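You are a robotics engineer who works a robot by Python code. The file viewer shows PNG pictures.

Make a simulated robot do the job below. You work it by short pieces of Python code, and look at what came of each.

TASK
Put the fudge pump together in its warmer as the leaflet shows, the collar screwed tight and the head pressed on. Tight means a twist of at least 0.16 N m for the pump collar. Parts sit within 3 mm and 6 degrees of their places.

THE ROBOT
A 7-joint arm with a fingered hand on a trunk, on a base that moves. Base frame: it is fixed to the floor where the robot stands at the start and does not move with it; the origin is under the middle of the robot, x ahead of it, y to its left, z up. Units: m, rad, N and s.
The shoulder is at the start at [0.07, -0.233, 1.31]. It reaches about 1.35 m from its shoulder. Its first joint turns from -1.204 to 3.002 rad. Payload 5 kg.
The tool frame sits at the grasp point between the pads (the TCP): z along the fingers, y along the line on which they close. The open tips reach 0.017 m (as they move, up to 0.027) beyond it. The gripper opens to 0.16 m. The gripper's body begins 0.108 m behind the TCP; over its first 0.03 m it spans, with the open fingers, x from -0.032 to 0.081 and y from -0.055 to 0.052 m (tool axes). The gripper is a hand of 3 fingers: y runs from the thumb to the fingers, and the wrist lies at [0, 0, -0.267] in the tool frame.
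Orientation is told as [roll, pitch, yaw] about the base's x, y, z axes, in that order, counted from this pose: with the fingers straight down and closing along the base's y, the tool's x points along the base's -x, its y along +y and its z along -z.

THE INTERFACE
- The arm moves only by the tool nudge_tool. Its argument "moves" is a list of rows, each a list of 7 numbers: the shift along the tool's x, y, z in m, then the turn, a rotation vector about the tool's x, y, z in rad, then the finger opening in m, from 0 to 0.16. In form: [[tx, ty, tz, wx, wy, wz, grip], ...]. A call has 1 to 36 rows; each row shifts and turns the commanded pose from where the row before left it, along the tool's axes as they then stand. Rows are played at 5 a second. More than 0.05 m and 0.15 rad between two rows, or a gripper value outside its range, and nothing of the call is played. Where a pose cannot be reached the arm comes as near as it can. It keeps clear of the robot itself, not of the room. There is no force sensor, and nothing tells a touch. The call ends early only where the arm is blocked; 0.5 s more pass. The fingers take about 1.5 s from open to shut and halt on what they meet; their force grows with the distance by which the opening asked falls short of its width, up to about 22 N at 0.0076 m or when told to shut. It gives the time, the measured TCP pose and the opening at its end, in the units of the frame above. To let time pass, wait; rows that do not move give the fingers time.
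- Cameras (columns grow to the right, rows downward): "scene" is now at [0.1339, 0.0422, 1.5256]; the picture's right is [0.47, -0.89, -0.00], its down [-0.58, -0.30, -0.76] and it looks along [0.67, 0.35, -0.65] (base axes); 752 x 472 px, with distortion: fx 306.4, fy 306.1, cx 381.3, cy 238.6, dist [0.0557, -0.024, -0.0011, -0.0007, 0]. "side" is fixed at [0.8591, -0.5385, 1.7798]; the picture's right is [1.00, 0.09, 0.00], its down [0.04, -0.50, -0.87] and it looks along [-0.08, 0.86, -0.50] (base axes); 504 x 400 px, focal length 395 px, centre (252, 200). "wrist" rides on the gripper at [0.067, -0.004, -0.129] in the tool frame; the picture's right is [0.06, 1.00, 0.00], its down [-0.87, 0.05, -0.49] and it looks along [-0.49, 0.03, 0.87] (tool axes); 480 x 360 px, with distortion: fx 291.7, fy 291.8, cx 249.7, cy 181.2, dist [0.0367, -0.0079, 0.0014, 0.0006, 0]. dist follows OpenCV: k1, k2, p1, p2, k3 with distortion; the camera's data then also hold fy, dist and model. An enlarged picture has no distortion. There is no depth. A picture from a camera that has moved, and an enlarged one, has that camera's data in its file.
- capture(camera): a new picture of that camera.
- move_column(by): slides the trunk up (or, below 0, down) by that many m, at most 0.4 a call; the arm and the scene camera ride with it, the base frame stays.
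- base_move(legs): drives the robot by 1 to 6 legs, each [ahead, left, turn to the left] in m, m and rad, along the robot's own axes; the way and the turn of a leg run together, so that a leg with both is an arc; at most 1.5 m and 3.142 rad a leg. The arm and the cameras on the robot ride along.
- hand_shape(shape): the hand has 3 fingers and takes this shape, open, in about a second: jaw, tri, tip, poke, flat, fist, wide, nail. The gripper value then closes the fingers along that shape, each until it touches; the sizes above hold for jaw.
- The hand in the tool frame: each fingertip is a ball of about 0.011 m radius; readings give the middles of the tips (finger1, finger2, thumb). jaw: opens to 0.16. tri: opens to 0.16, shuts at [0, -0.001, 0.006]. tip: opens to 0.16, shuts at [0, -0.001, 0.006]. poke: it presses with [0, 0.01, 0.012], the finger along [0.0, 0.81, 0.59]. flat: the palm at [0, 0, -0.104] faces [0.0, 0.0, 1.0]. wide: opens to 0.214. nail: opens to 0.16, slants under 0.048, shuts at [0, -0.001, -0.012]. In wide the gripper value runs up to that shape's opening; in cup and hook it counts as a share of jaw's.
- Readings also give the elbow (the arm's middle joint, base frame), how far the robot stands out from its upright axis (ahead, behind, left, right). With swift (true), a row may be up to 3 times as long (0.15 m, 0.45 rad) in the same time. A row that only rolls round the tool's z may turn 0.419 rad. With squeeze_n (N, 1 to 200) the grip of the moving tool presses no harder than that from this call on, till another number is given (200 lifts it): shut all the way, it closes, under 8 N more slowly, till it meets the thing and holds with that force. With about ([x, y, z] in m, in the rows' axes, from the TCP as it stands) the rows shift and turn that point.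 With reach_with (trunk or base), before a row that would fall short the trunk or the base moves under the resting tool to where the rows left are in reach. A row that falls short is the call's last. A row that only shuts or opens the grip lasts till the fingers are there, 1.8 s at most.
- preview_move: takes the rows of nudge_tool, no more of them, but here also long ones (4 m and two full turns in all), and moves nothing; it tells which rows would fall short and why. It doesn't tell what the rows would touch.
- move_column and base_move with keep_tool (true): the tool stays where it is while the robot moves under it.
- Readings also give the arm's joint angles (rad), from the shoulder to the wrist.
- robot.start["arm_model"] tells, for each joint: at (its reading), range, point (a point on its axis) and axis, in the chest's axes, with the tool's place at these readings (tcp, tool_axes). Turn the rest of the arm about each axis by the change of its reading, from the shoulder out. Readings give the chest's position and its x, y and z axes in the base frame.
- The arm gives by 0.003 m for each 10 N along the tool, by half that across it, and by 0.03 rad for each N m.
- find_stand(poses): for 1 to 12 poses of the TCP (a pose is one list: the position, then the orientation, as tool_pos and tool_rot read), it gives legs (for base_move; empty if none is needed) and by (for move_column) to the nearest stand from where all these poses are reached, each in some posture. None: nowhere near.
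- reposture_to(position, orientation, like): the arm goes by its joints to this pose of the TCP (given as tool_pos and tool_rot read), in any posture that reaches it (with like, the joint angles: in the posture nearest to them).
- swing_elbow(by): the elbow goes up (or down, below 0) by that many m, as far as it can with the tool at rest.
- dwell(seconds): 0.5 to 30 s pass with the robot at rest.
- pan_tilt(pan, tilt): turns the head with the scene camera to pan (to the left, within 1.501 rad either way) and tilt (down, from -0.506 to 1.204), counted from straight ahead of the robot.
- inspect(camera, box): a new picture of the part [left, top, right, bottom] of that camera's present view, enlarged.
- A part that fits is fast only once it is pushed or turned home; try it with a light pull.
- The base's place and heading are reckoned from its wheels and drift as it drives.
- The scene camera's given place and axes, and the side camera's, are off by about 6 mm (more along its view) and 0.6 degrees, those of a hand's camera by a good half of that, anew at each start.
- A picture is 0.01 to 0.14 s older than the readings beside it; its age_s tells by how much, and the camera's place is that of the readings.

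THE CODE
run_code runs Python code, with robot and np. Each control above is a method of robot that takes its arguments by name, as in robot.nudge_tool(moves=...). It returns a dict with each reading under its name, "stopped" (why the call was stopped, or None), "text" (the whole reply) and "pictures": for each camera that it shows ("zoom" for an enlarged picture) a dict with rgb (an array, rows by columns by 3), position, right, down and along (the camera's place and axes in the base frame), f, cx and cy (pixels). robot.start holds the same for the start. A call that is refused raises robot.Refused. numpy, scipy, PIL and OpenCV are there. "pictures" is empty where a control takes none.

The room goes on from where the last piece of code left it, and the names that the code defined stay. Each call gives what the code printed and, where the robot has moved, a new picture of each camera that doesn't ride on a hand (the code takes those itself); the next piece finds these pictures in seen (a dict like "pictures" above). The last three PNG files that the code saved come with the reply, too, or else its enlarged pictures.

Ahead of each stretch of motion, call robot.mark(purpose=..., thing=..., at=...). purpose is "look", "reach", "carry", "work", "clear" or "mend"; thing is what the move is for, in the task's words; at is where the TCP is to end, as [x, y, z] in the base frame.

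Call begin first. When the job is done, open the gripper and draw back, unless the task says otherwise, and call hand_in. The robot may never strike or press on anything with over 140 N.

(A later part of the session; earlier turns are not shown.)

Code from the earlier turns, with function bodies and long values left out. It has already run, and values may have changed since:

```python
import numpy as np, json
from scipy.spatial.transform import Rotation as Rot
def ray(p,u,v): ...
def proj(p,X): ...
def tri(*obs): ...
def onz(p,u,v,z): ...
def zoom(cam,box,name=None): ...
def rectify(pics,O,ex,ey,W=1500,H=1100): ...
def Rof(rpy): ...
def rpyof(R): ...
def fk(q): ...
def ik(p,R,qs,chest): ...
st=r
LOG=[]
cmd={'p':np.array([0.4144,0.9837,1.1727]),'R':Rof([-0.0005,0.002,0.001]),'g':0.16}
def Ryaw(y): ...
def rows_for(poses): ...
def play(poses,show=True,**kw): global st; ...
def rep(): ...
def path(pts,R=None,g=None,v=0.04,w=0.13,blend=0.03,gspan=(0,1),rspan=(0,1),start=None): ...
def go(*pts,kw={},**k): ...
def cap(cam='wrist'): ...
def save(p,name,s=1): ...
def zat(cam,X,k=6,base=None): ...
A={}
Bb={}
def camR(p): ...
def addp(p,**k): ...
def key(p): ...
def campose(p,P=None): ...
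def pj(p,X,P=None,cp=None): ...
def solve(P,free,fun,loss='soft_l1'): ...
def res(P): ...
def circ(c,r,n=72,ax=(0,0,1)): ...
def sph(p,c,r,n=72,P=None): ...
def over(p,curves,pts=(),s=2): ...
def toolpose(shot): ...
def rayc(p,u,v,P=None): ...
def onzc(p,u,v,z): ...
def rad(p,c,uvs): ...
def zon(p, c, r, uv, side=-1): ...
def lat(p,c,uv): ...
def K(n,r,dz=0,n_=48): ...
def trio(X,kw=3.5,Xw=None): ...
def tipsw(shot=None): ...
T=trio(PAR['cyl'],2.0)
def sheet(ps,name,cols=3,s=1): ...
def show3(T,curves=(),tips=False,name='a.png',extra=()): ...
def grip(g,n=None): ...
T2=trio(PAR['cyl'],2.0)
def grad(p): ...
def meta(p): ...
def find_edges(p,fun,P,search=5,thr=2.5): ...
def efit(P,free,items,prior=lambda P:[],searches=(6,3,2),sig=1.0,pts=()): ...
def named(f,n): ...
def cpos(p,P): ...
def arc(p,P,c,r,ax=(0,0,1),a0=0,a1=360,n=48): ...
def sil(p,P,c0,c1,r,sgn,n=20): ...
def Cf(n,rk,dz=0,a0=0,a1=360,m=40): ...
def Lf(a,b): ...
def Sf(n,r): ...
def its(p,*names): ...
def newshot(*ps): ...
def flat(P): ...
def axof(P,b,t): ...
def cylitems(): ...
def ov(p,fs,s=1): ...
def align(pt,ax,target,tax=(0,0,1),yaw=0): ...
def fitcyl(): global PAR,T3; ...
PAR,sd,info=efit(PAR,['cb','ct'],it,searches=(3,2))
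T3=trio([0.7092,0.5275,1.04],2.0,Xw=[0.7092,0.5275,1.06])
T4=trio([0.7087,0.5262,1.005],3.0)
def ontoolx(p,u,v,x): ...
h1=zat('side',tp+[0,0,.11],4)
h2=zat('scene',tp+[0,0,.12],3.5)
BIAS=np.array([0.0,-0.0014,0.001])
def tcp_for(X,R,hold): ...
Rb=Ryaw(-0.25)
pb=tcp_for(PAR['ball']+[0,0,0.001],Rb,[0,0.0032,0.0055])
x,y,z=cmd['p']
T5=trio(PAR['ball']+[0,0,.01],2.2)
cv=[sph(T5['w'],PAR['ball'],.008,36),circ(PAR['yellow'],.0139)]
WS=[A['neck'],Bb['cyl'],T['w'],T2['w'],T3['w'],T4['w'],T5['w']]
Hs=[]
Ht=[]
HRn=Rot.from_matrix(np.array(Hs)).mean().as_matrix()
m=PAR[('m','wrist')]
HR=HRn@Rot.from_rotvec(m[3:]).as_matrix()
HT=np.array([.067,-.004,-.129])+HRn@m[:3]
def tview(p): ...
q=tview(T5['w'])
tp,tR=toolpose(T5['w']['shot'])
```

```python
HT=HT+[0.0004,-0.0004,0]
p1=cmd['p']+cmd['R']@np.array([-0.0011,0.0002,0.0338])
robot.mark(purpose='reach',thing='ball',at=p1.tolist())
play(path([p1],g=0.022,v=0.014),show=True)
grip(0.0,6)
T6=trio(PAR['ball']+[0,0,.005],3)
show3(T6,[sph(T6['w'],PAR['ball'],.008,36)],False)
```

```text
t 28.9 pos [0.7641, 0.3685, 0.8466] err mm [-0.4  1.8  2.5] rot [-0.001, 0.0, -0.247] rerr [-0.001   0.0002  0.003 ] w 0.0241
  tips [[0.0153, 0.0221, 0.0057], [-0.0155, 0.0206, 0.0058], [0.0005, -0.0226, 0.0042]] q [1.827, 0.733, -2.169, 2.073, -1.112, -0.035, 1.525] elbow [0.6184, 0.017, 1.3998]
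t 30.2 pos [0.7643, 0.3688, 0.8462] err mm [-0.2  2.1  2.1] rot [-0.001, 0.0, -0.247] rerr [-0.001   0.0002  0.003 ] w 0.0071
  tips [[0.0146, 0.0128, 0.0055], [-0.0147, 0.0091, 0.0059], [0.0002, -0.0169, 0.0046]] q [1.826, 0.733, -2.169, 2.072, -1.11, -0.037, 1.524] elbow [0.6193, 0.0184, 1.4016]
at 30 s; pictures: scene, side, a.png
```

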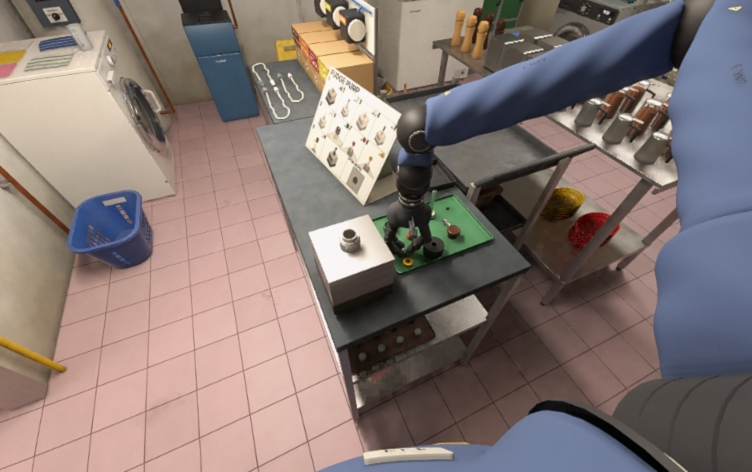

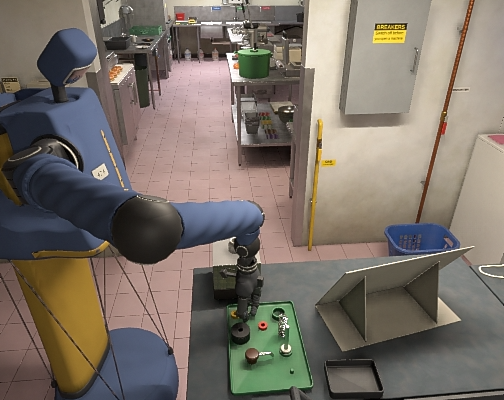

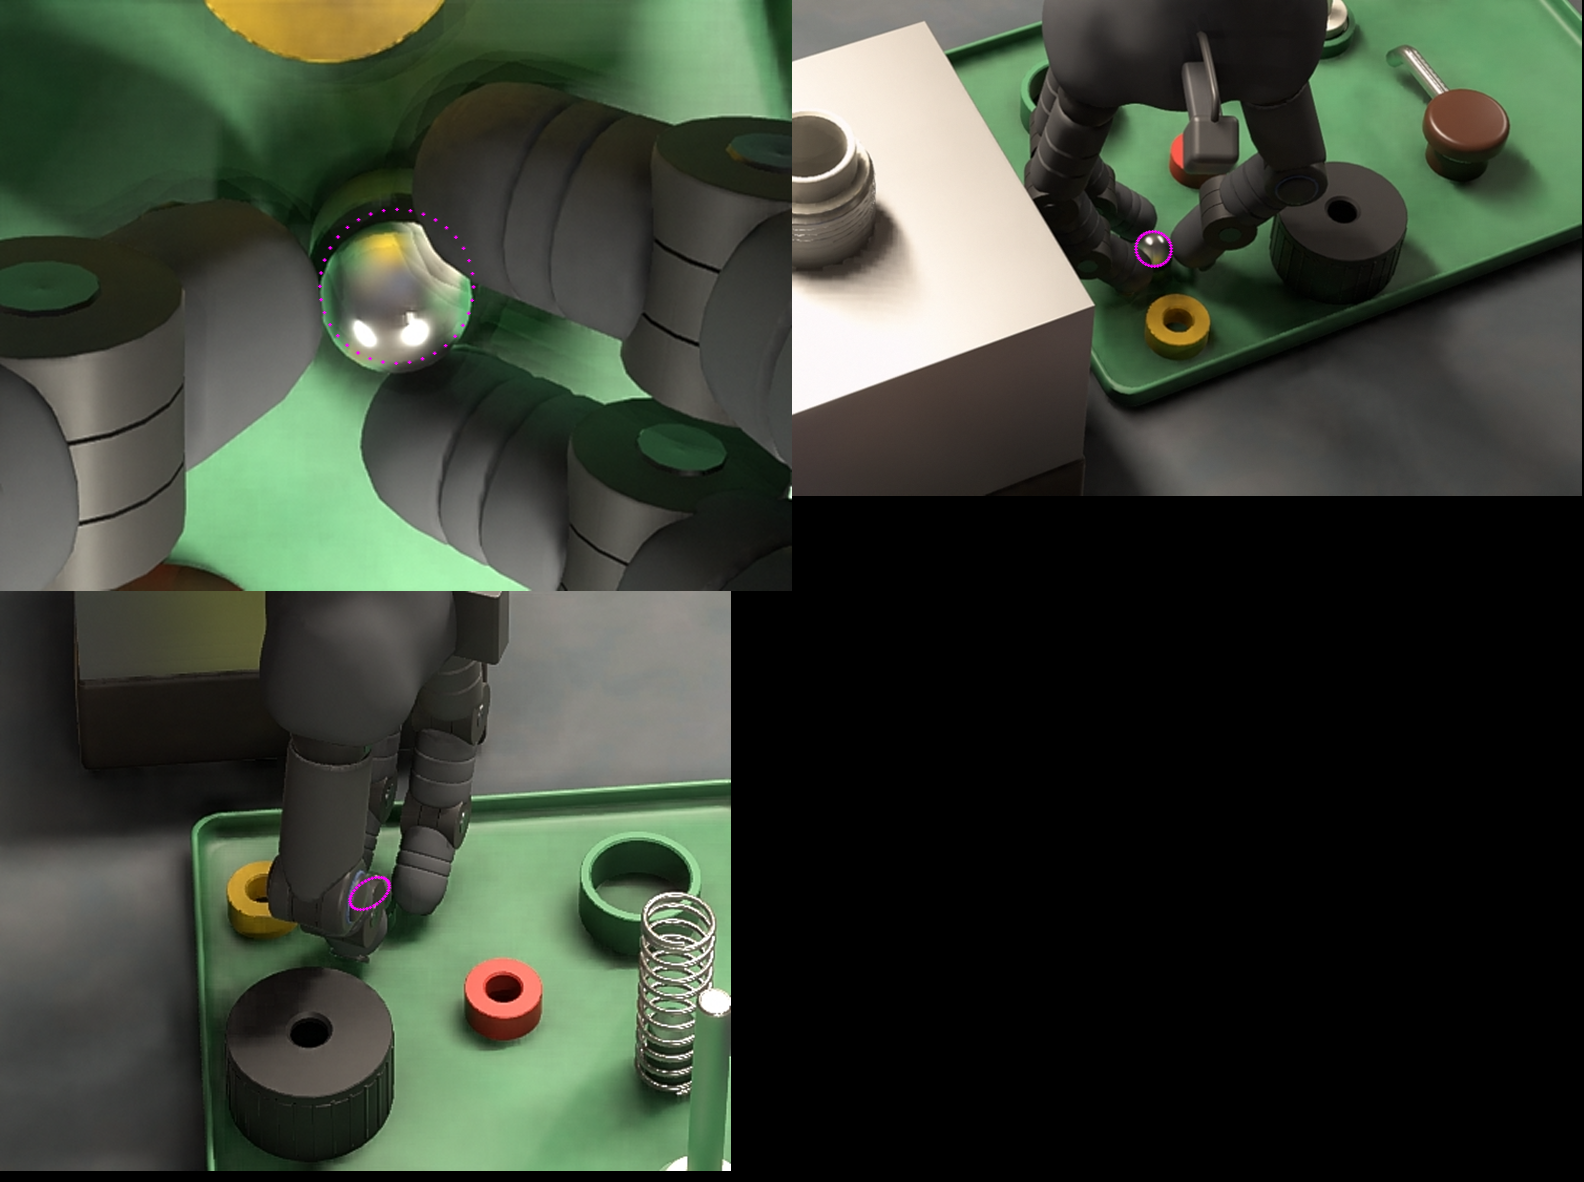

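```python
robot.mark(purpose='carry',thing='ball',at=[0.709,0.524,1.03])
p0=cmd['p'].copy()
play([(p0+[0,0,dz],cmd['R'],0.0) for dz in (0.003,0.008,0.013)])
T7=trio(PAR['ball']+[0,0,.012],3)
q=tview(T7['w'])
show3(T7,[],False,extra=[over(q,[sph(q,np.array(t),.011,36) for t in st['fingertips']],s=1.6)])
```

```text
t 31.3 pos [0.7646, 0.3659, 0.8581] err mm [ 0.1 -0.8  1. ] rot [-0.001, 0.0, -0.247] rerr [-0.001   0.0002  0.003 ] w 0.0066
  tips [[0.0149, 0.0126, 0.0058], [-0.0154, 0.0083, 0.0044], [0.0001, -0.0148, 0.0041]] q [1.843, 0.74, -2.159, 2.08, -1.126, -0.021, 1.529] elbow [0.6192, 0.0141, 1.4064]
at 31 s; pictures: scene, side, a.png
```

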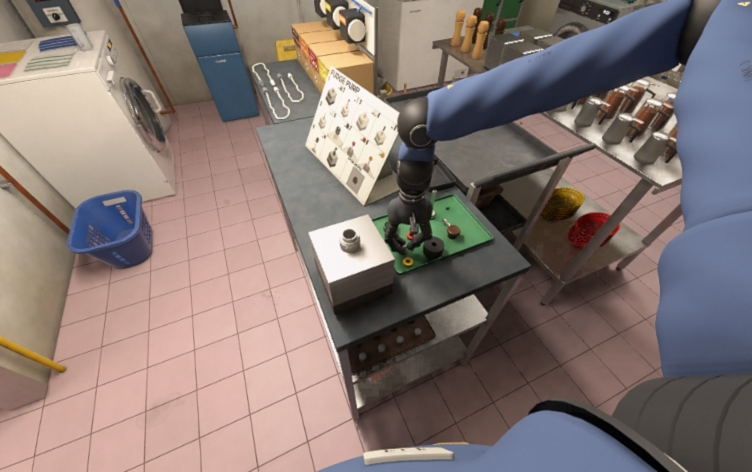

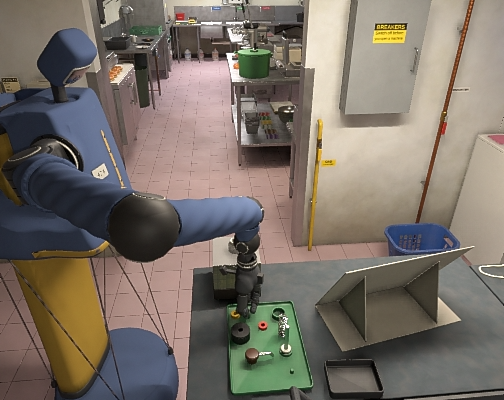

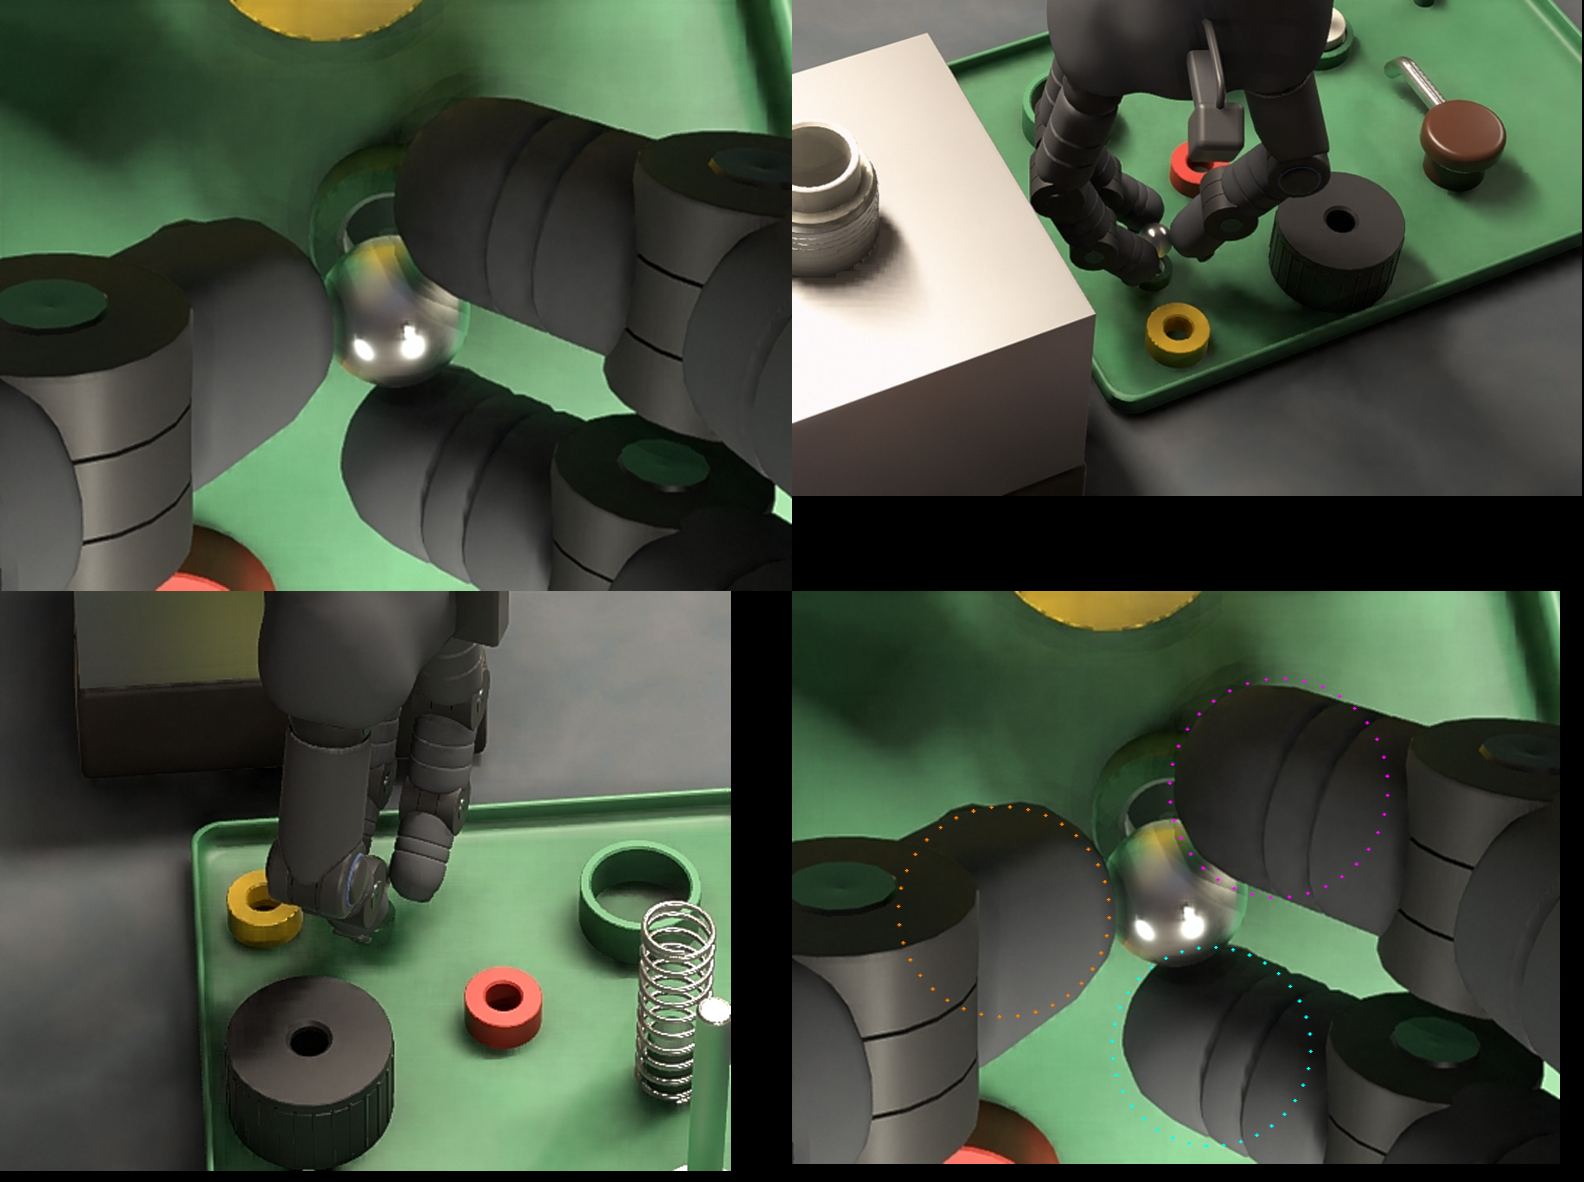

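```python
Rb2=Ryaw(-0.35)
MOUTH=PAR['neck']+[0,0,.0153]
p2=tcp_for(MOUTH+[0,0,.0105],Rb2,[0.0005,0.0025,0.009]);print(p2)
robot.mark(purpose='carry',thing='ball',at=p2.tolist())
x,y,z=cmd['p']
go((x,y-0.003,1.06),(p2[0],p2[1],1.06),p2,R=Rb2,v=0.03,blend=0.05,rspan=(0.4,0.9))
T8=trio(MOUTH+[0,0,.005],3)
q=tview(T8['w'])
show3(T8,[circ(MOUTH,.0143),np.array([MOUTH+[0,0,.0105]])],False)
```

```text
[0.7083 0.5251 1.0291]
t 34.8 pos [0.7076, 0.5246, 1.0296] err mm [-0.7 -0.5  0.5] rot [0.0, 0.001, -0.349] rerr [0.0003 0.0009 0.001 ] w 0.0002
  tips [[0.015, 0.0048, 0.0044], [-0.0144, 0.005, 0.0064], [0.0, -0.0077, 0.004]] q [2.075, 0.499, -2.0, 2.222, -1.173, 0.243, 2.03] elbow [0.6467, 0.1317, 1.5444]
at 35 s; pictures: scene, side, a.png
```

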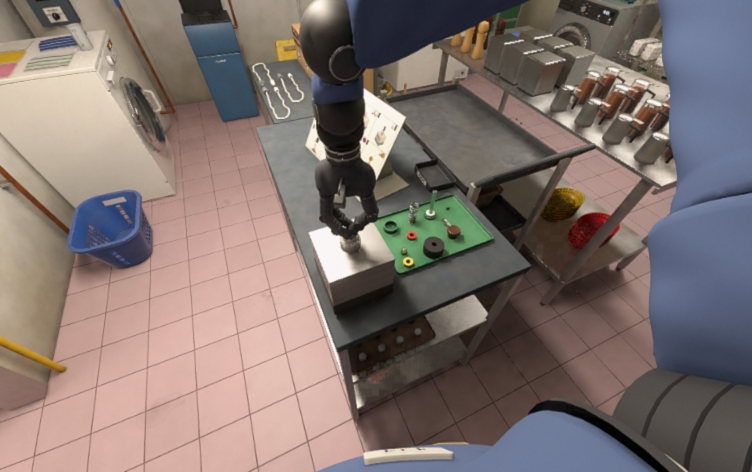

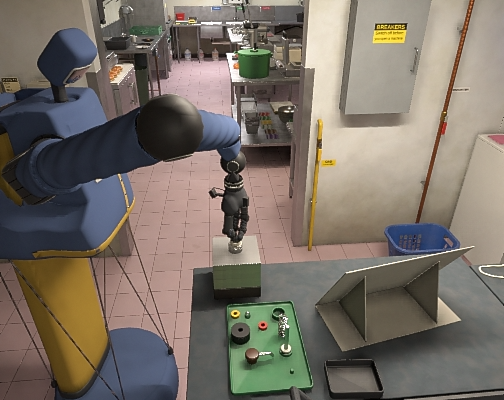

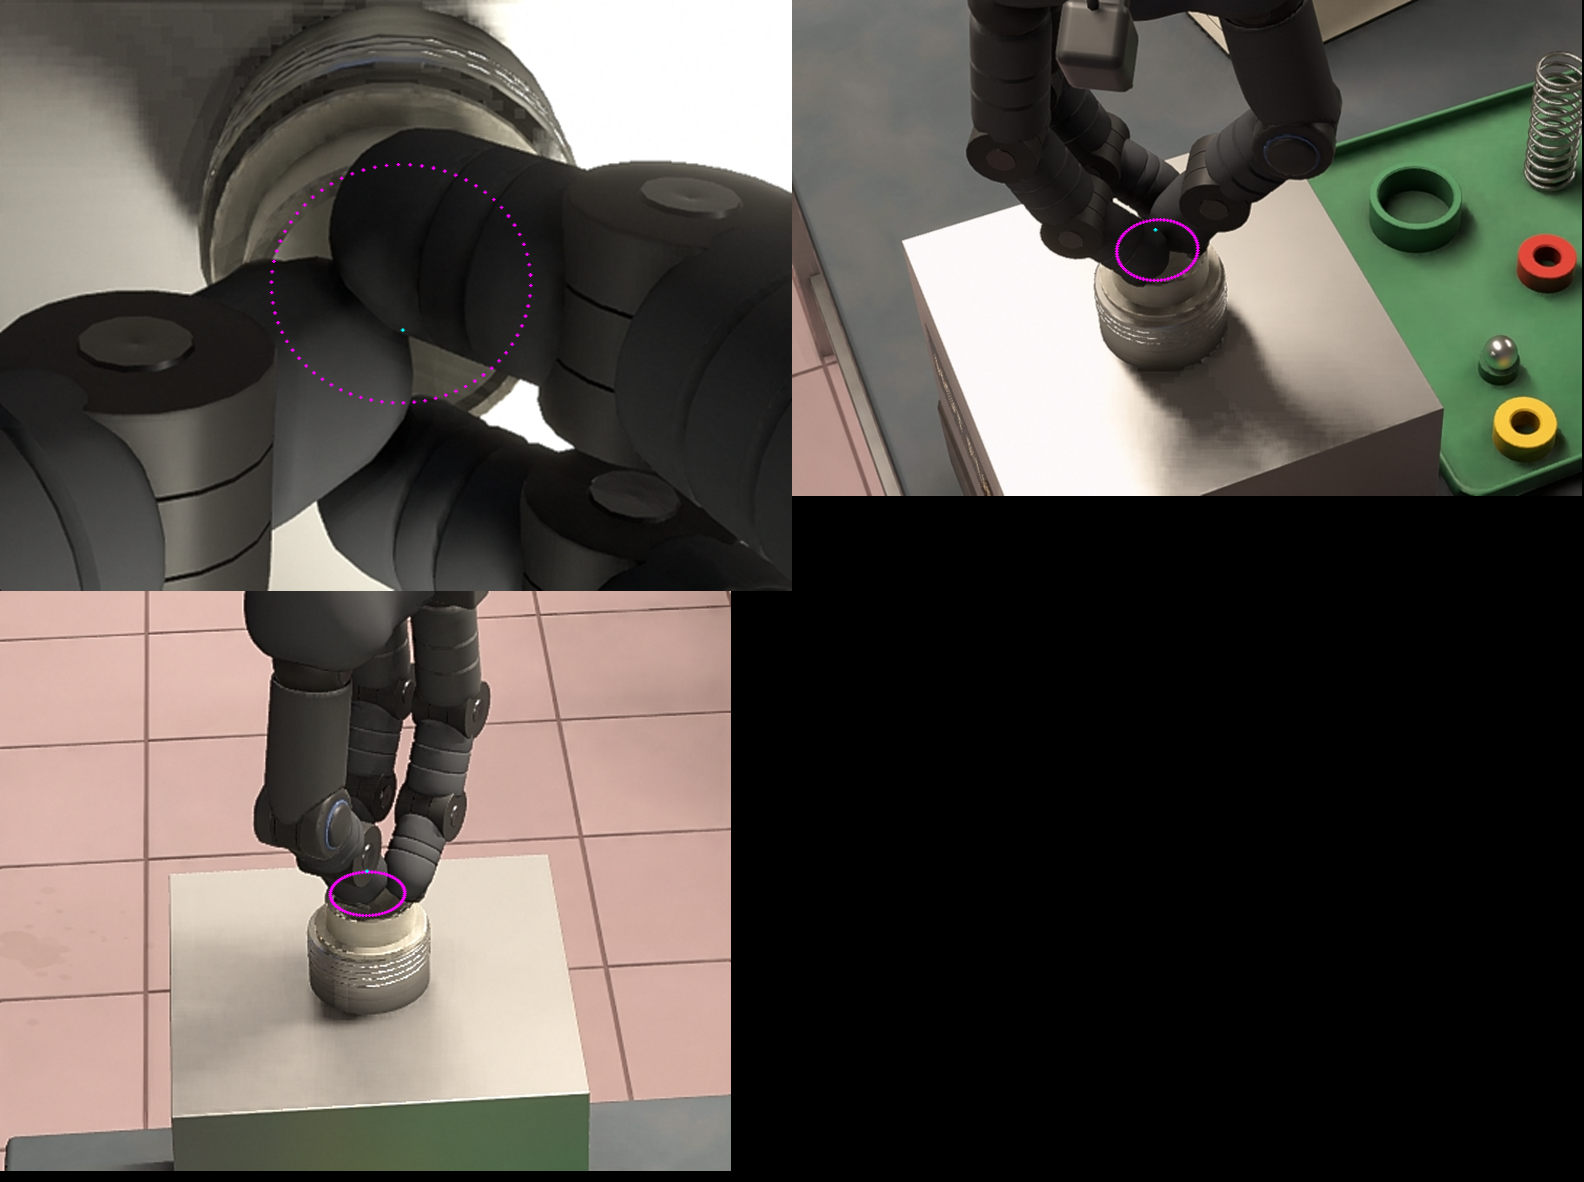

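```python
s1=zat('scene',[0.76,0.33,0.84],6);d1=zat('side',[0.77,0.33,0.84],6)
ks=newshot(s1)
PAR,sd,info=efit(PAR,ks,its(s1,'warm','red','yellow'),searches=(6,3));print(info)
Q,sd,info=efit(PAR,['collar','ball'],its(s1,'collar')+its(d1,'collar')+[(s1,Sf('ball',.008)),(d1,Sf('ball',.008))],searches=(6,3));print(info,Q['collar']-PAR['collar'],Q['ball']-PAR['ball'],Q['ball'])
for Tk in (T5,T6,T7):
    q=tview(Tk['w']);tp,tR=toolpose(Tk['w']['shot']);Q=dict(PAR);Q['t']=tp.copy()
    fy=named(lambda p,P:arc(p,P,tR.T@(P['yellow']-P['t']),.0139),'y');fb=named(lambda p,P:arc(p,P,tR.T@(P['ball']-P['t']),.008,ax=HT-tR.T@(P['ball']-P['t'])+[0,1e-3,0]),'b')
    Q,sd,info=efit(Q,['t'],[(q,fy)]+([(q,fb)] if Tk is not T7 else []),searches=(12,6,3));print(Q['t'],sd,tp,LOG[Tk['w']['shot']-1][0],info)
sheet([over(s1,[],s=1),over(T6['s'],[],s=2.5)[300:900,500:1300],over(T7['s'],[],s=2.5)[300:900,500:1300],over(d1,[],s=3)[150:750,400:1200]],'a.png',2)
```

```text
[('scene', 14, 'cmmcpm', 19, 0.25), ('scene', 14, 'cmpcmm', 13, 0.25), ('scene', 14, 'red_rr', 39, 0.24), ('scene', 14, 'yellow_rr', 40, 0.25)]
[('scene', 14, 'collar_rc', 39, 0.24), ('side', 14, 'collar_rc', 40, 0.29), ('scene', 14, 'ball', 30, 0.35), ('side', 14, 'ball', 27, 0.15)] [-0.     -0.0001  0.0001] [0.0001 0.0002 0.0001] [0.7642 0.3687 0.8375]
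[0.7617 0.3654 0.88  ] {'t': array([0.0002, 0.0001, 0.0005])} [0.7614 0.3663 0.8779] [0.7634 0.3668 0.8779] [('tool', 0, 'y', 29, 0.54), ('tool', 0, 'b', 41, 0.53)]
[0.7639 0.3669 0.8485] {'t': array([0.0002, 0.0001, 0.0004])} [0.7643 0.3688 0.8462] [0.7645 0.3667 0.8441] [('tool', 0, 'y', 10, 1.02), ('tool', 0, 'b', 28, 1.1)]
[0.7649 0.3655 0.8575] {'t': array([0.0024, 0.0007, 0.0087])} [0.7646 0.3659 0.8581] [0.7645 0.3667 0.8571] [('tool', 0, 'y', 10, 0.13)]
at 35 s; pictures: a.png
```

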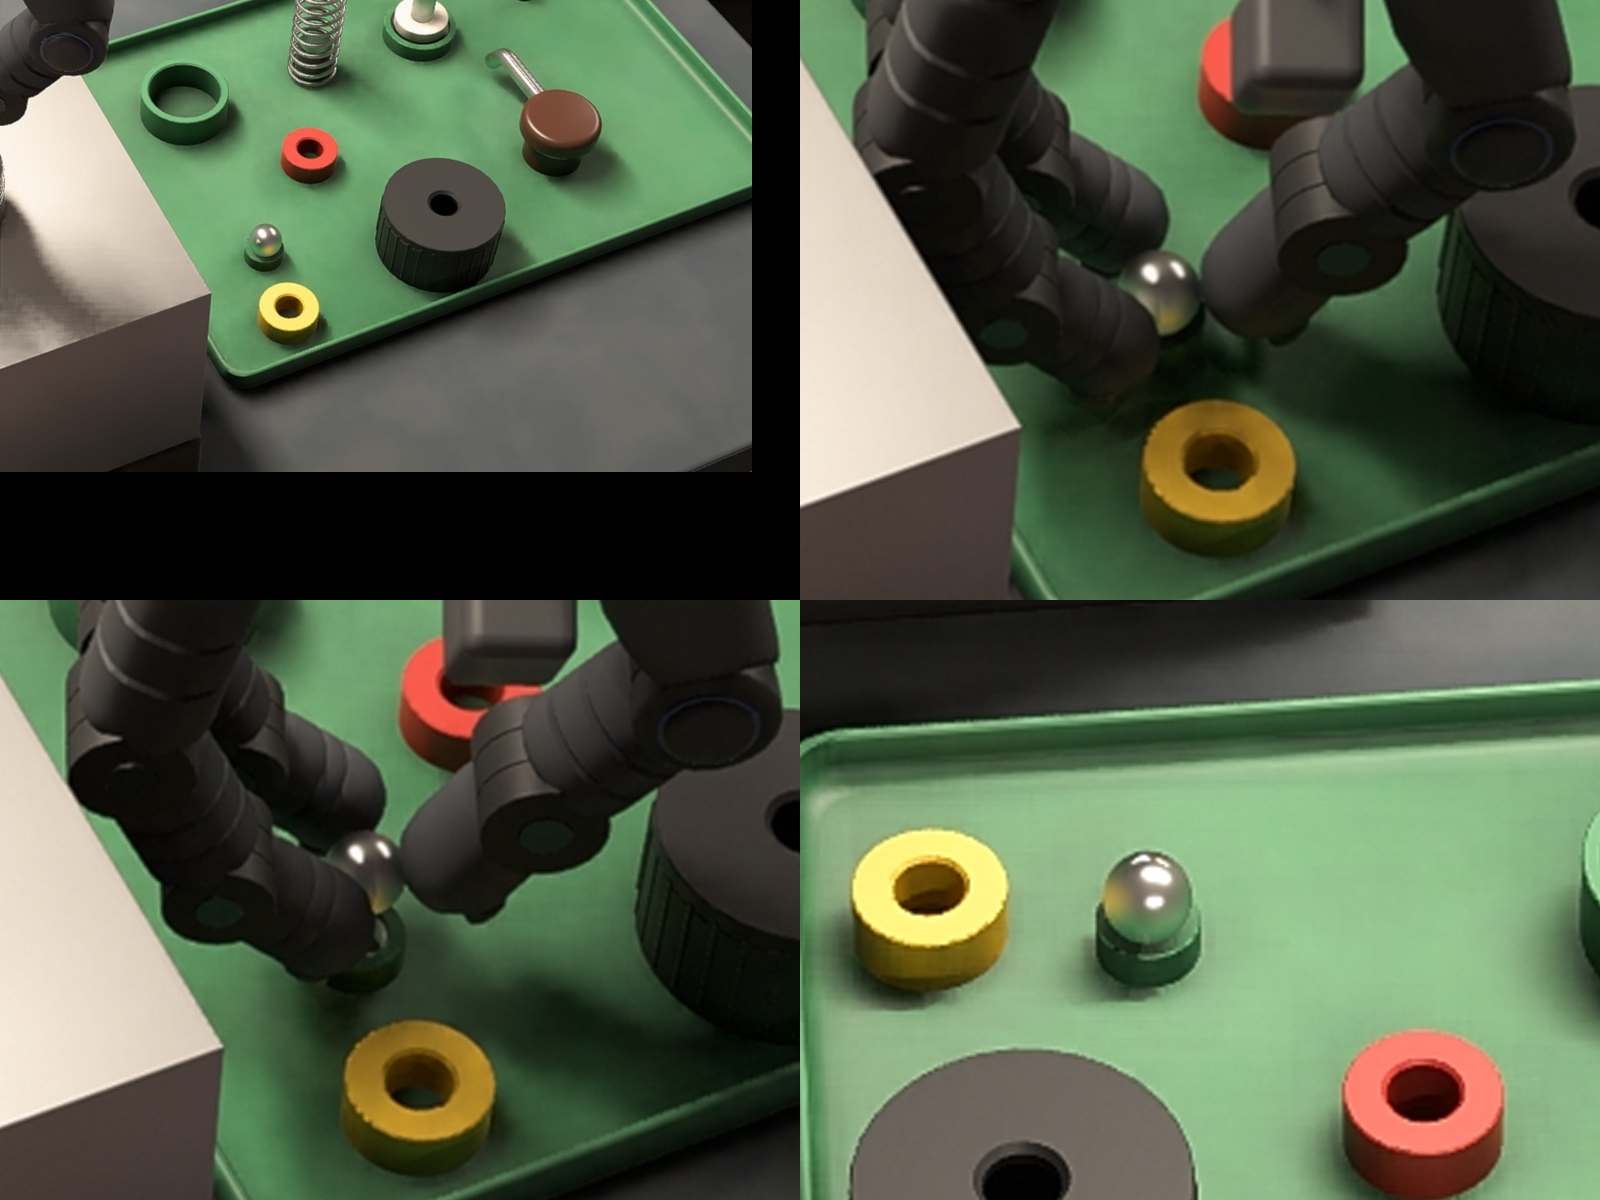

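```python
for Tk in (T6,T7):
    s_=Tk['s'];ks=newshot(s_);PAR,sd,info=efit(PAR,ks,its(s_,'warm','yellow','collar'),searches=(6,3))
    tp,tR=toolpose(s_['shot'])
    q=tview(Tk['w'])
    uvw={id(T6):(398/1.65,298/1.65),id(T7):(397/1.65,312/1.65)}[id(Tk)]
    o,d=rayc(q,*uvw);print('wrist ray at z',[o+d*(z-o[2])/d[2] for z in (.006,.009,.012)])
    tips=[tp+tR@np.array(t) for t in LOG[s_['shot']-1][2]['fingertips']]
    Tk['ov']=over(s_,[sph(s_,t,.011,36) for t in tips]+[sph(s_,tp+tR@(o+d*(.009-o[2])/d[2]),.008,24)],s=5)[800:1600,1400:2200]
    d_=Tk['d'];Tk['ov2']=over(d_,[sph(d_,t,.011,36) for t in tips],s=5)[600:1400,900:1700]
sheet([T6['ov'],T7['ov'],T6['ov2'],T7['ov2']],'a.png',2)
```

```text
wrist ray at z [array([0.0022, 0.0024, 0.006 ]), array([0.0007, 0.0026, 0.009 ]), array([-0.0007,  0.0028,  0.012 ])]
wrist ray at z [array([0.0023, 0.0033, 0.006 ]), array([0.0009, 0.0035, 0.009 ]), array([-0.0006,  0.0037,  0.012 ])]
at 35 s; pictures: a.png
```

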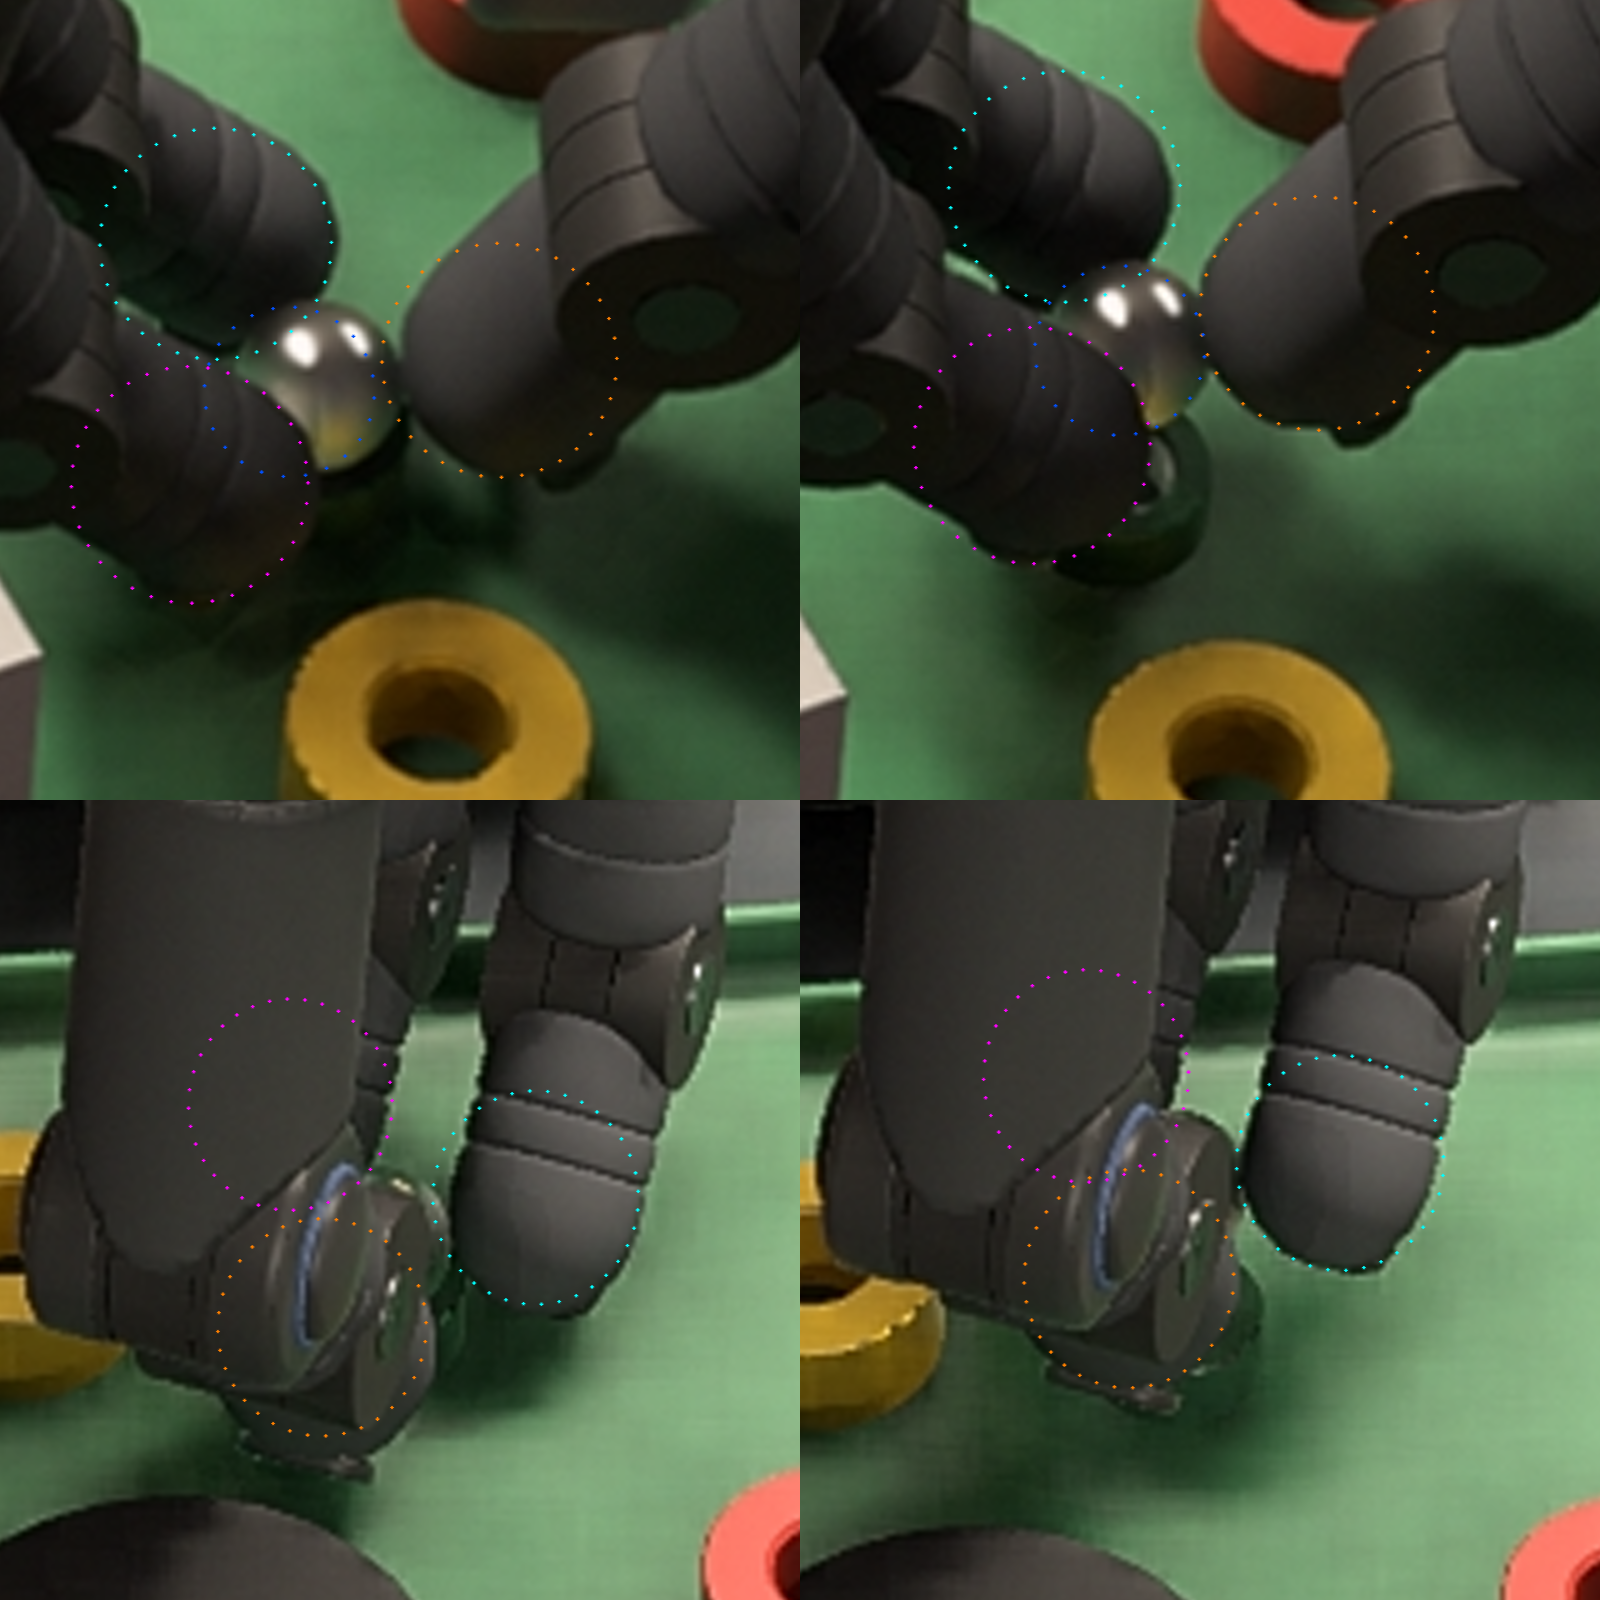

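```python
HT=np.array([0.0680,-0.0044,-0.1283])
pb=np.array([0.7643,0.3660,0.8412])
robot.mark(purpose='mend',thing='ball',at=pb.tolist())
x,y,z=cmd['p']
go((x,y,1.06),(pb[0],pb[1]-0.006,1.05),pb+[0,0,0.012],R=Rb,g=0.026,v=0.035,blend=0.035,gspan=(0.15,0.4),rspan=(0.1,0.6))
def locate(pics,feats,search=(12,6,3)):
    """tool position from wrist pictures of fixed things"""
    tp,tR=toolpose(pics[0]['shot']);Q=dict(PAR);Q['t']=tp.copy();Q['w']=np.zeros(3);it=[]
    def tool(P,X): return (np.asarray(X)-P['t'])@(Rot.from_rotvec(P['w']).as_matrix()@tR)
    for p in pics:
        q=tview(p)
        for n,r in feats:
            if n=='ball': it.append((q,named(lambda p,P,n=n,r=r:arc(p,P,tool(P,P[n]),r*.9985,ax=HT-tool(P,P[n])+[0,1e-3,0]),n)))
            else: it.append((q,named(lambda p,P,n=n,r=r:tool(P,circ(P[n],r,48)),n)))
    Q,sd,info=efit(Q,['t','w'],it,prior=lambda P:[P['w']/.0012,(P['t']-cmd['p']-BIAS)/.001],searches=search)
    print('tool at',Q['t'],'+-',sd['t'],'minus cmd mm',np.round((Q['t']-cmd['p'])*1e3,1),info)
    return Q['t'],Rot.from_rotvec(Q['w']).as_matrix()@tR
T9=trio(PAR['ball']+[0,0,.005],3)
wy=zat('wrist',PAR['yellow'],4);wr=zat('wrist',PAR['red'],4)
t_,R_=locate([T9['w'],wy,wr],[('ball',.008),('yellow',.0139),('red',.0139)])
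print('ball in tool',R_.T@(PAR['ball']-t_))
tips=[t_+R_@np.array(t) for t in [(.015,.024,.006),(-.015,.024,.006),(0,-.0245,.005)]]
s_=T9['s'];PAR,sd,info=efit(PAR,newshot(s_),its(s_,'warm','yellow','collar'),searches=(6,3));d_=T9['d']
sheet([over(T9['w'],[],s=1.6),over(wy,[],s=1.6),over(s_,[sph(s_,t,.011,36) for t in tips],s=5)[700:1500,1400:2200],over(d_,[sph(d_,t,.011,36) for t in tips],s=5)[500:1300,900:1700]],'a.png',2)
```

```text
t 37.9 pos [0.7631, 0.3662, 0.8534] err mm [-1.2  0.2  0.2] rot [-0.003, 0.003, -0.247] rerr [-0.0022  0.0036  0.003 ] w 0.0257
  tips [[0.0149, 0.0234, 0.0056], [-0.015, 0.0224, 0.0072], [0.0, -0.0248, 0.0045]] q [1.843, 0.737, -2.166, 2.082, -1.122, -0.021, 1.531] elbow [0.6175, 0.0117, 1.4071]
tool at [0.7635 0.3643 0.8543] +- [0.     0.     0.0001] minus cmd mm [-0.8 -1.7  1.1] [('tool', 0, 'ball', 39, 1.05), ('tool', 0, 'yellow', 14, 0.78), ('tool', 0, 'yellow', 48, 1.0), ('tool', 0, 'red', 48, 0.25)]
ball in tool [0.0003 0.0043 0.0169]
at 38 s; pictures: scene, side, a.png
```

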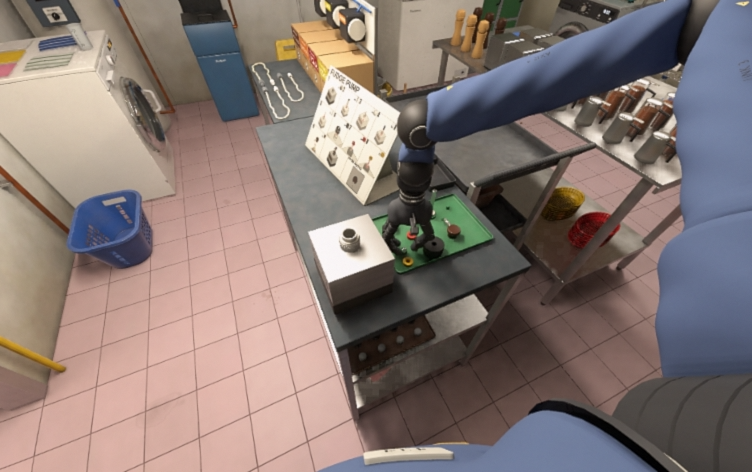

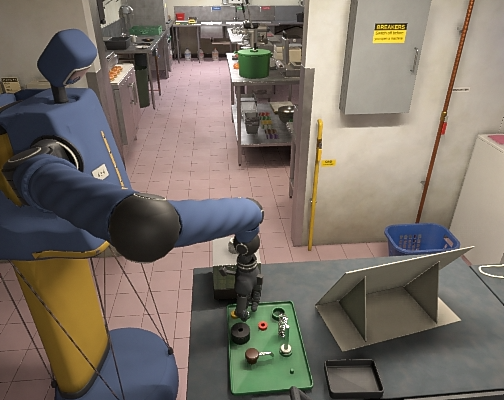

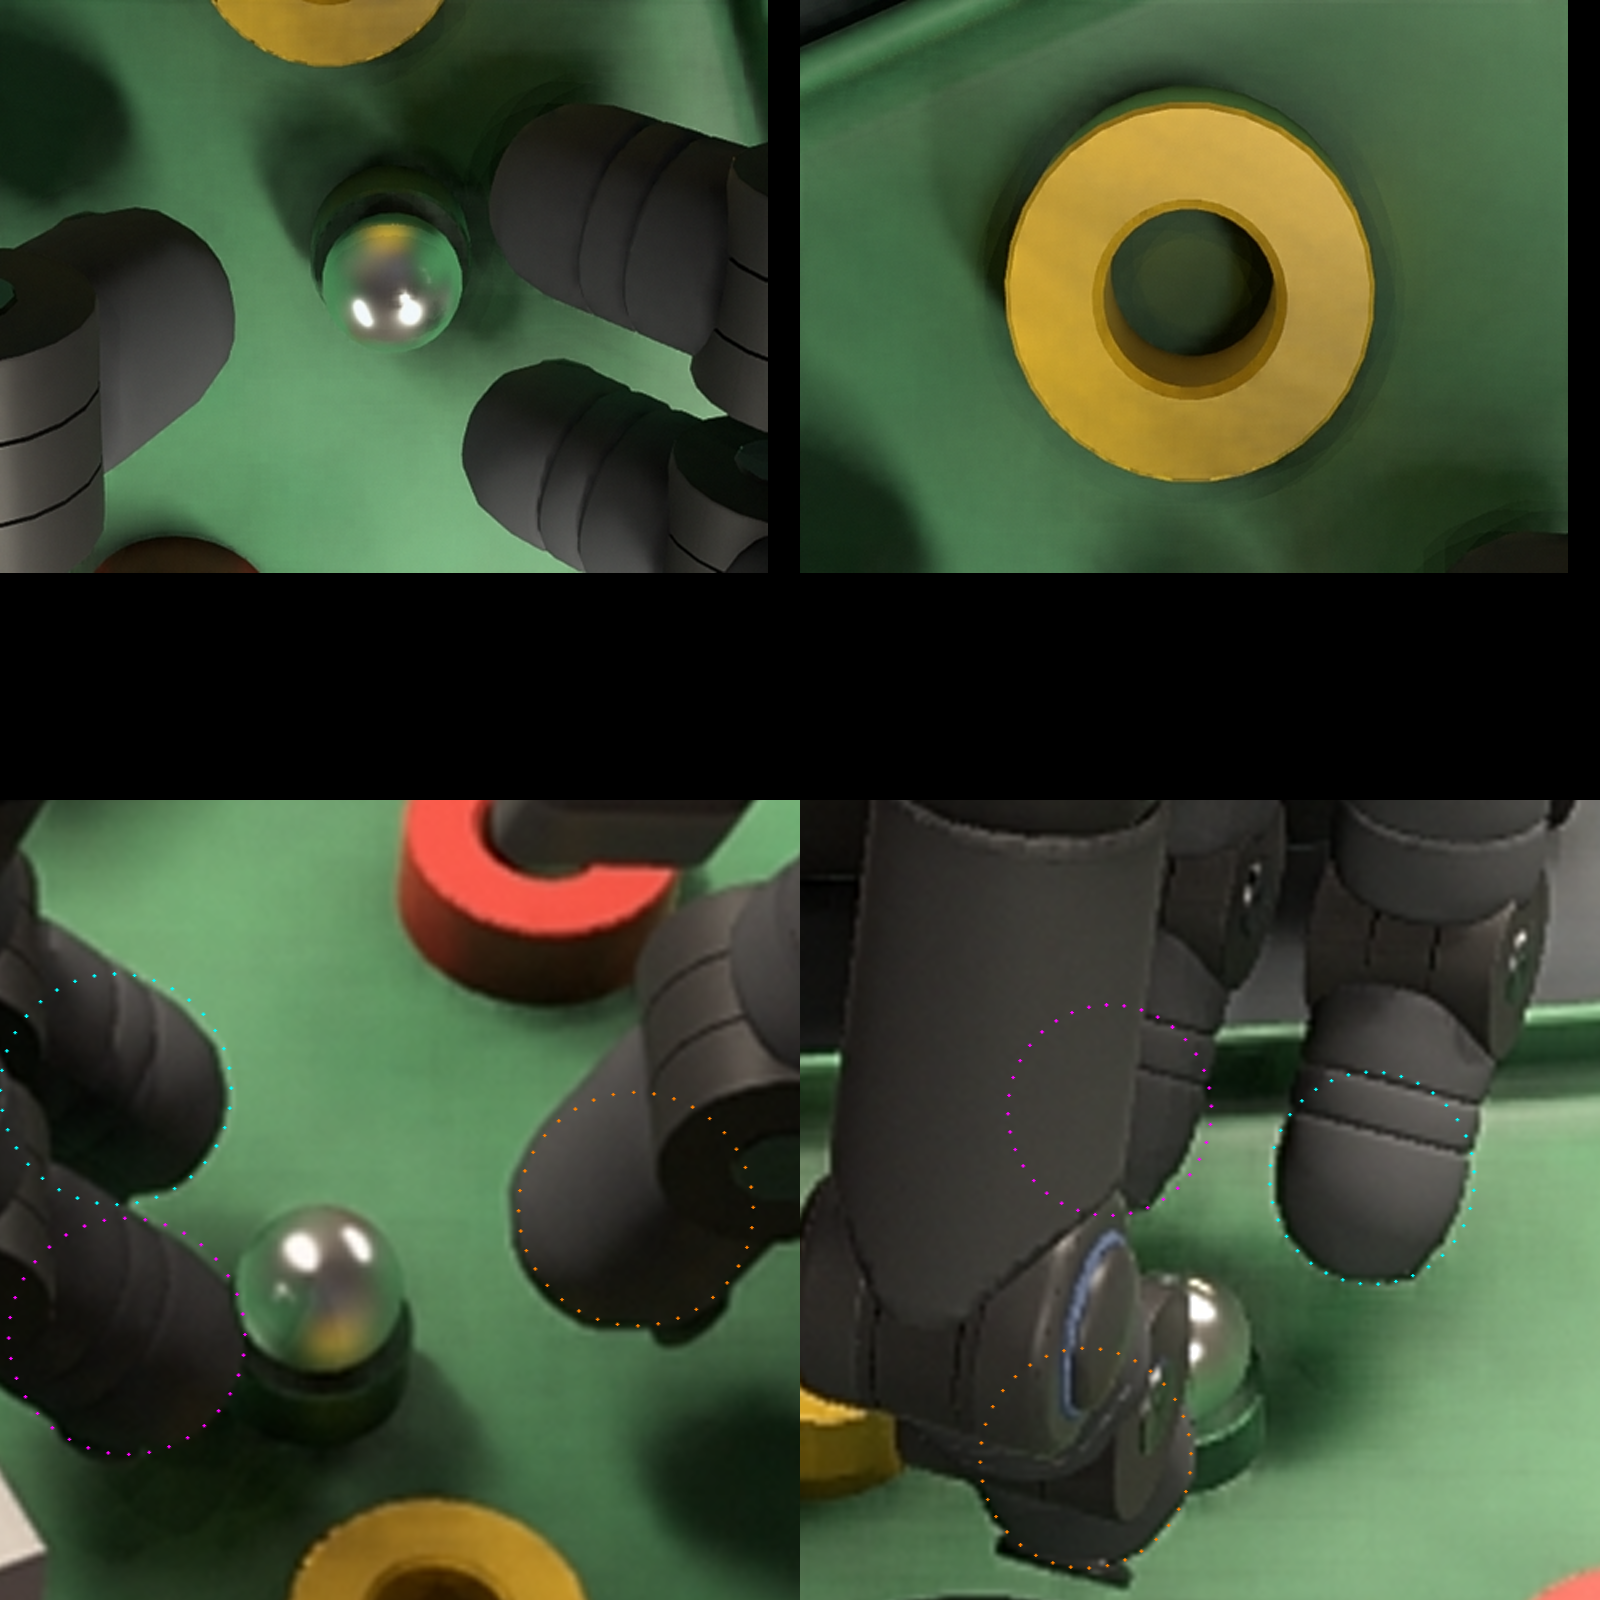

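```python
p0=cmd['p'].copy()
play([(p0+cmd['R']@np.array([0.0002,0.0004,0])+[0,0,-dz],cmd['R'],0.026) for dz in (0.004,0.009,0.0118)])
grip(0.003,3)
def balltool(Tk):
    q=tview(Tk['w']);Q=dict(PAR);Q['h']=np.array([0,.004,.0055])
    Q,sd,info=efit(Q,['h'],[(q,Sf('h',.0079))],prior=lambda P:[(P['h'][2:]-.0055)/.003],searches=(10,5,3));print('ball in tool',Q['h'],sd['h'],info)
    return over(q,[sph(q,Q['h'],.0079,36)],s=1.6)
def ballview():
    t,R=toolpose(len(LOG));X=t+R@np.array([0,.004,.0055])
    Tk={'s':zat('scene',X,6),'d':zat('side',X,6),'w':zat('wrist',(256,175),4)}
    sheet([balltool(Tk),over(Tk['s'],[],s=4)[650:1250,1100:1900]],'a.png',2);return Tk
TA=ballview()
```

```text
t 38.8 pos [0.7651, 0.3661, 0.8426] err mm [ 0.9 -0.3  1.2] rot [-0.002, -0.002, -0.249] rerr [-0.0024 -0.0014  0.001 ] w 0.0258
  tips [[0.0149, 0.0234, 0.0056], [-0.015, 0.0224, 0.0072], [0.0, -0.0248, 0.0045]] q [1.826, 0.733, -2.168, 2.072, -1.114, -0.035, 1.525] elbow [0.6227, 0.0158, 1.398]
t 39.9 pos [0.7653, 0.3666, 0.8428] err mm [1.1 0.2 1.4] rot [-0.001, 0.0, -0.247] rerr [-0.001   0.0002  0.003 ] w 0.0042
  tips [[0.016, 0.0135, 0.0072], [-0.0149, 0.0102, 0.0072], [0.0, -0.0175, 0.0048]] q [1.824, 0.731, -2.168, 2.07, -1.114, -0.035, 1.525] elbow [0.6227, 0.0158, 1.398]
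ball in tool [0.0001 0.0036 0.0045] [0.0003 0.0001 0.0006] [('tool', 0, 'h', 17, 0.84)]
at 40 s; pictures: scene, side, a.png
```

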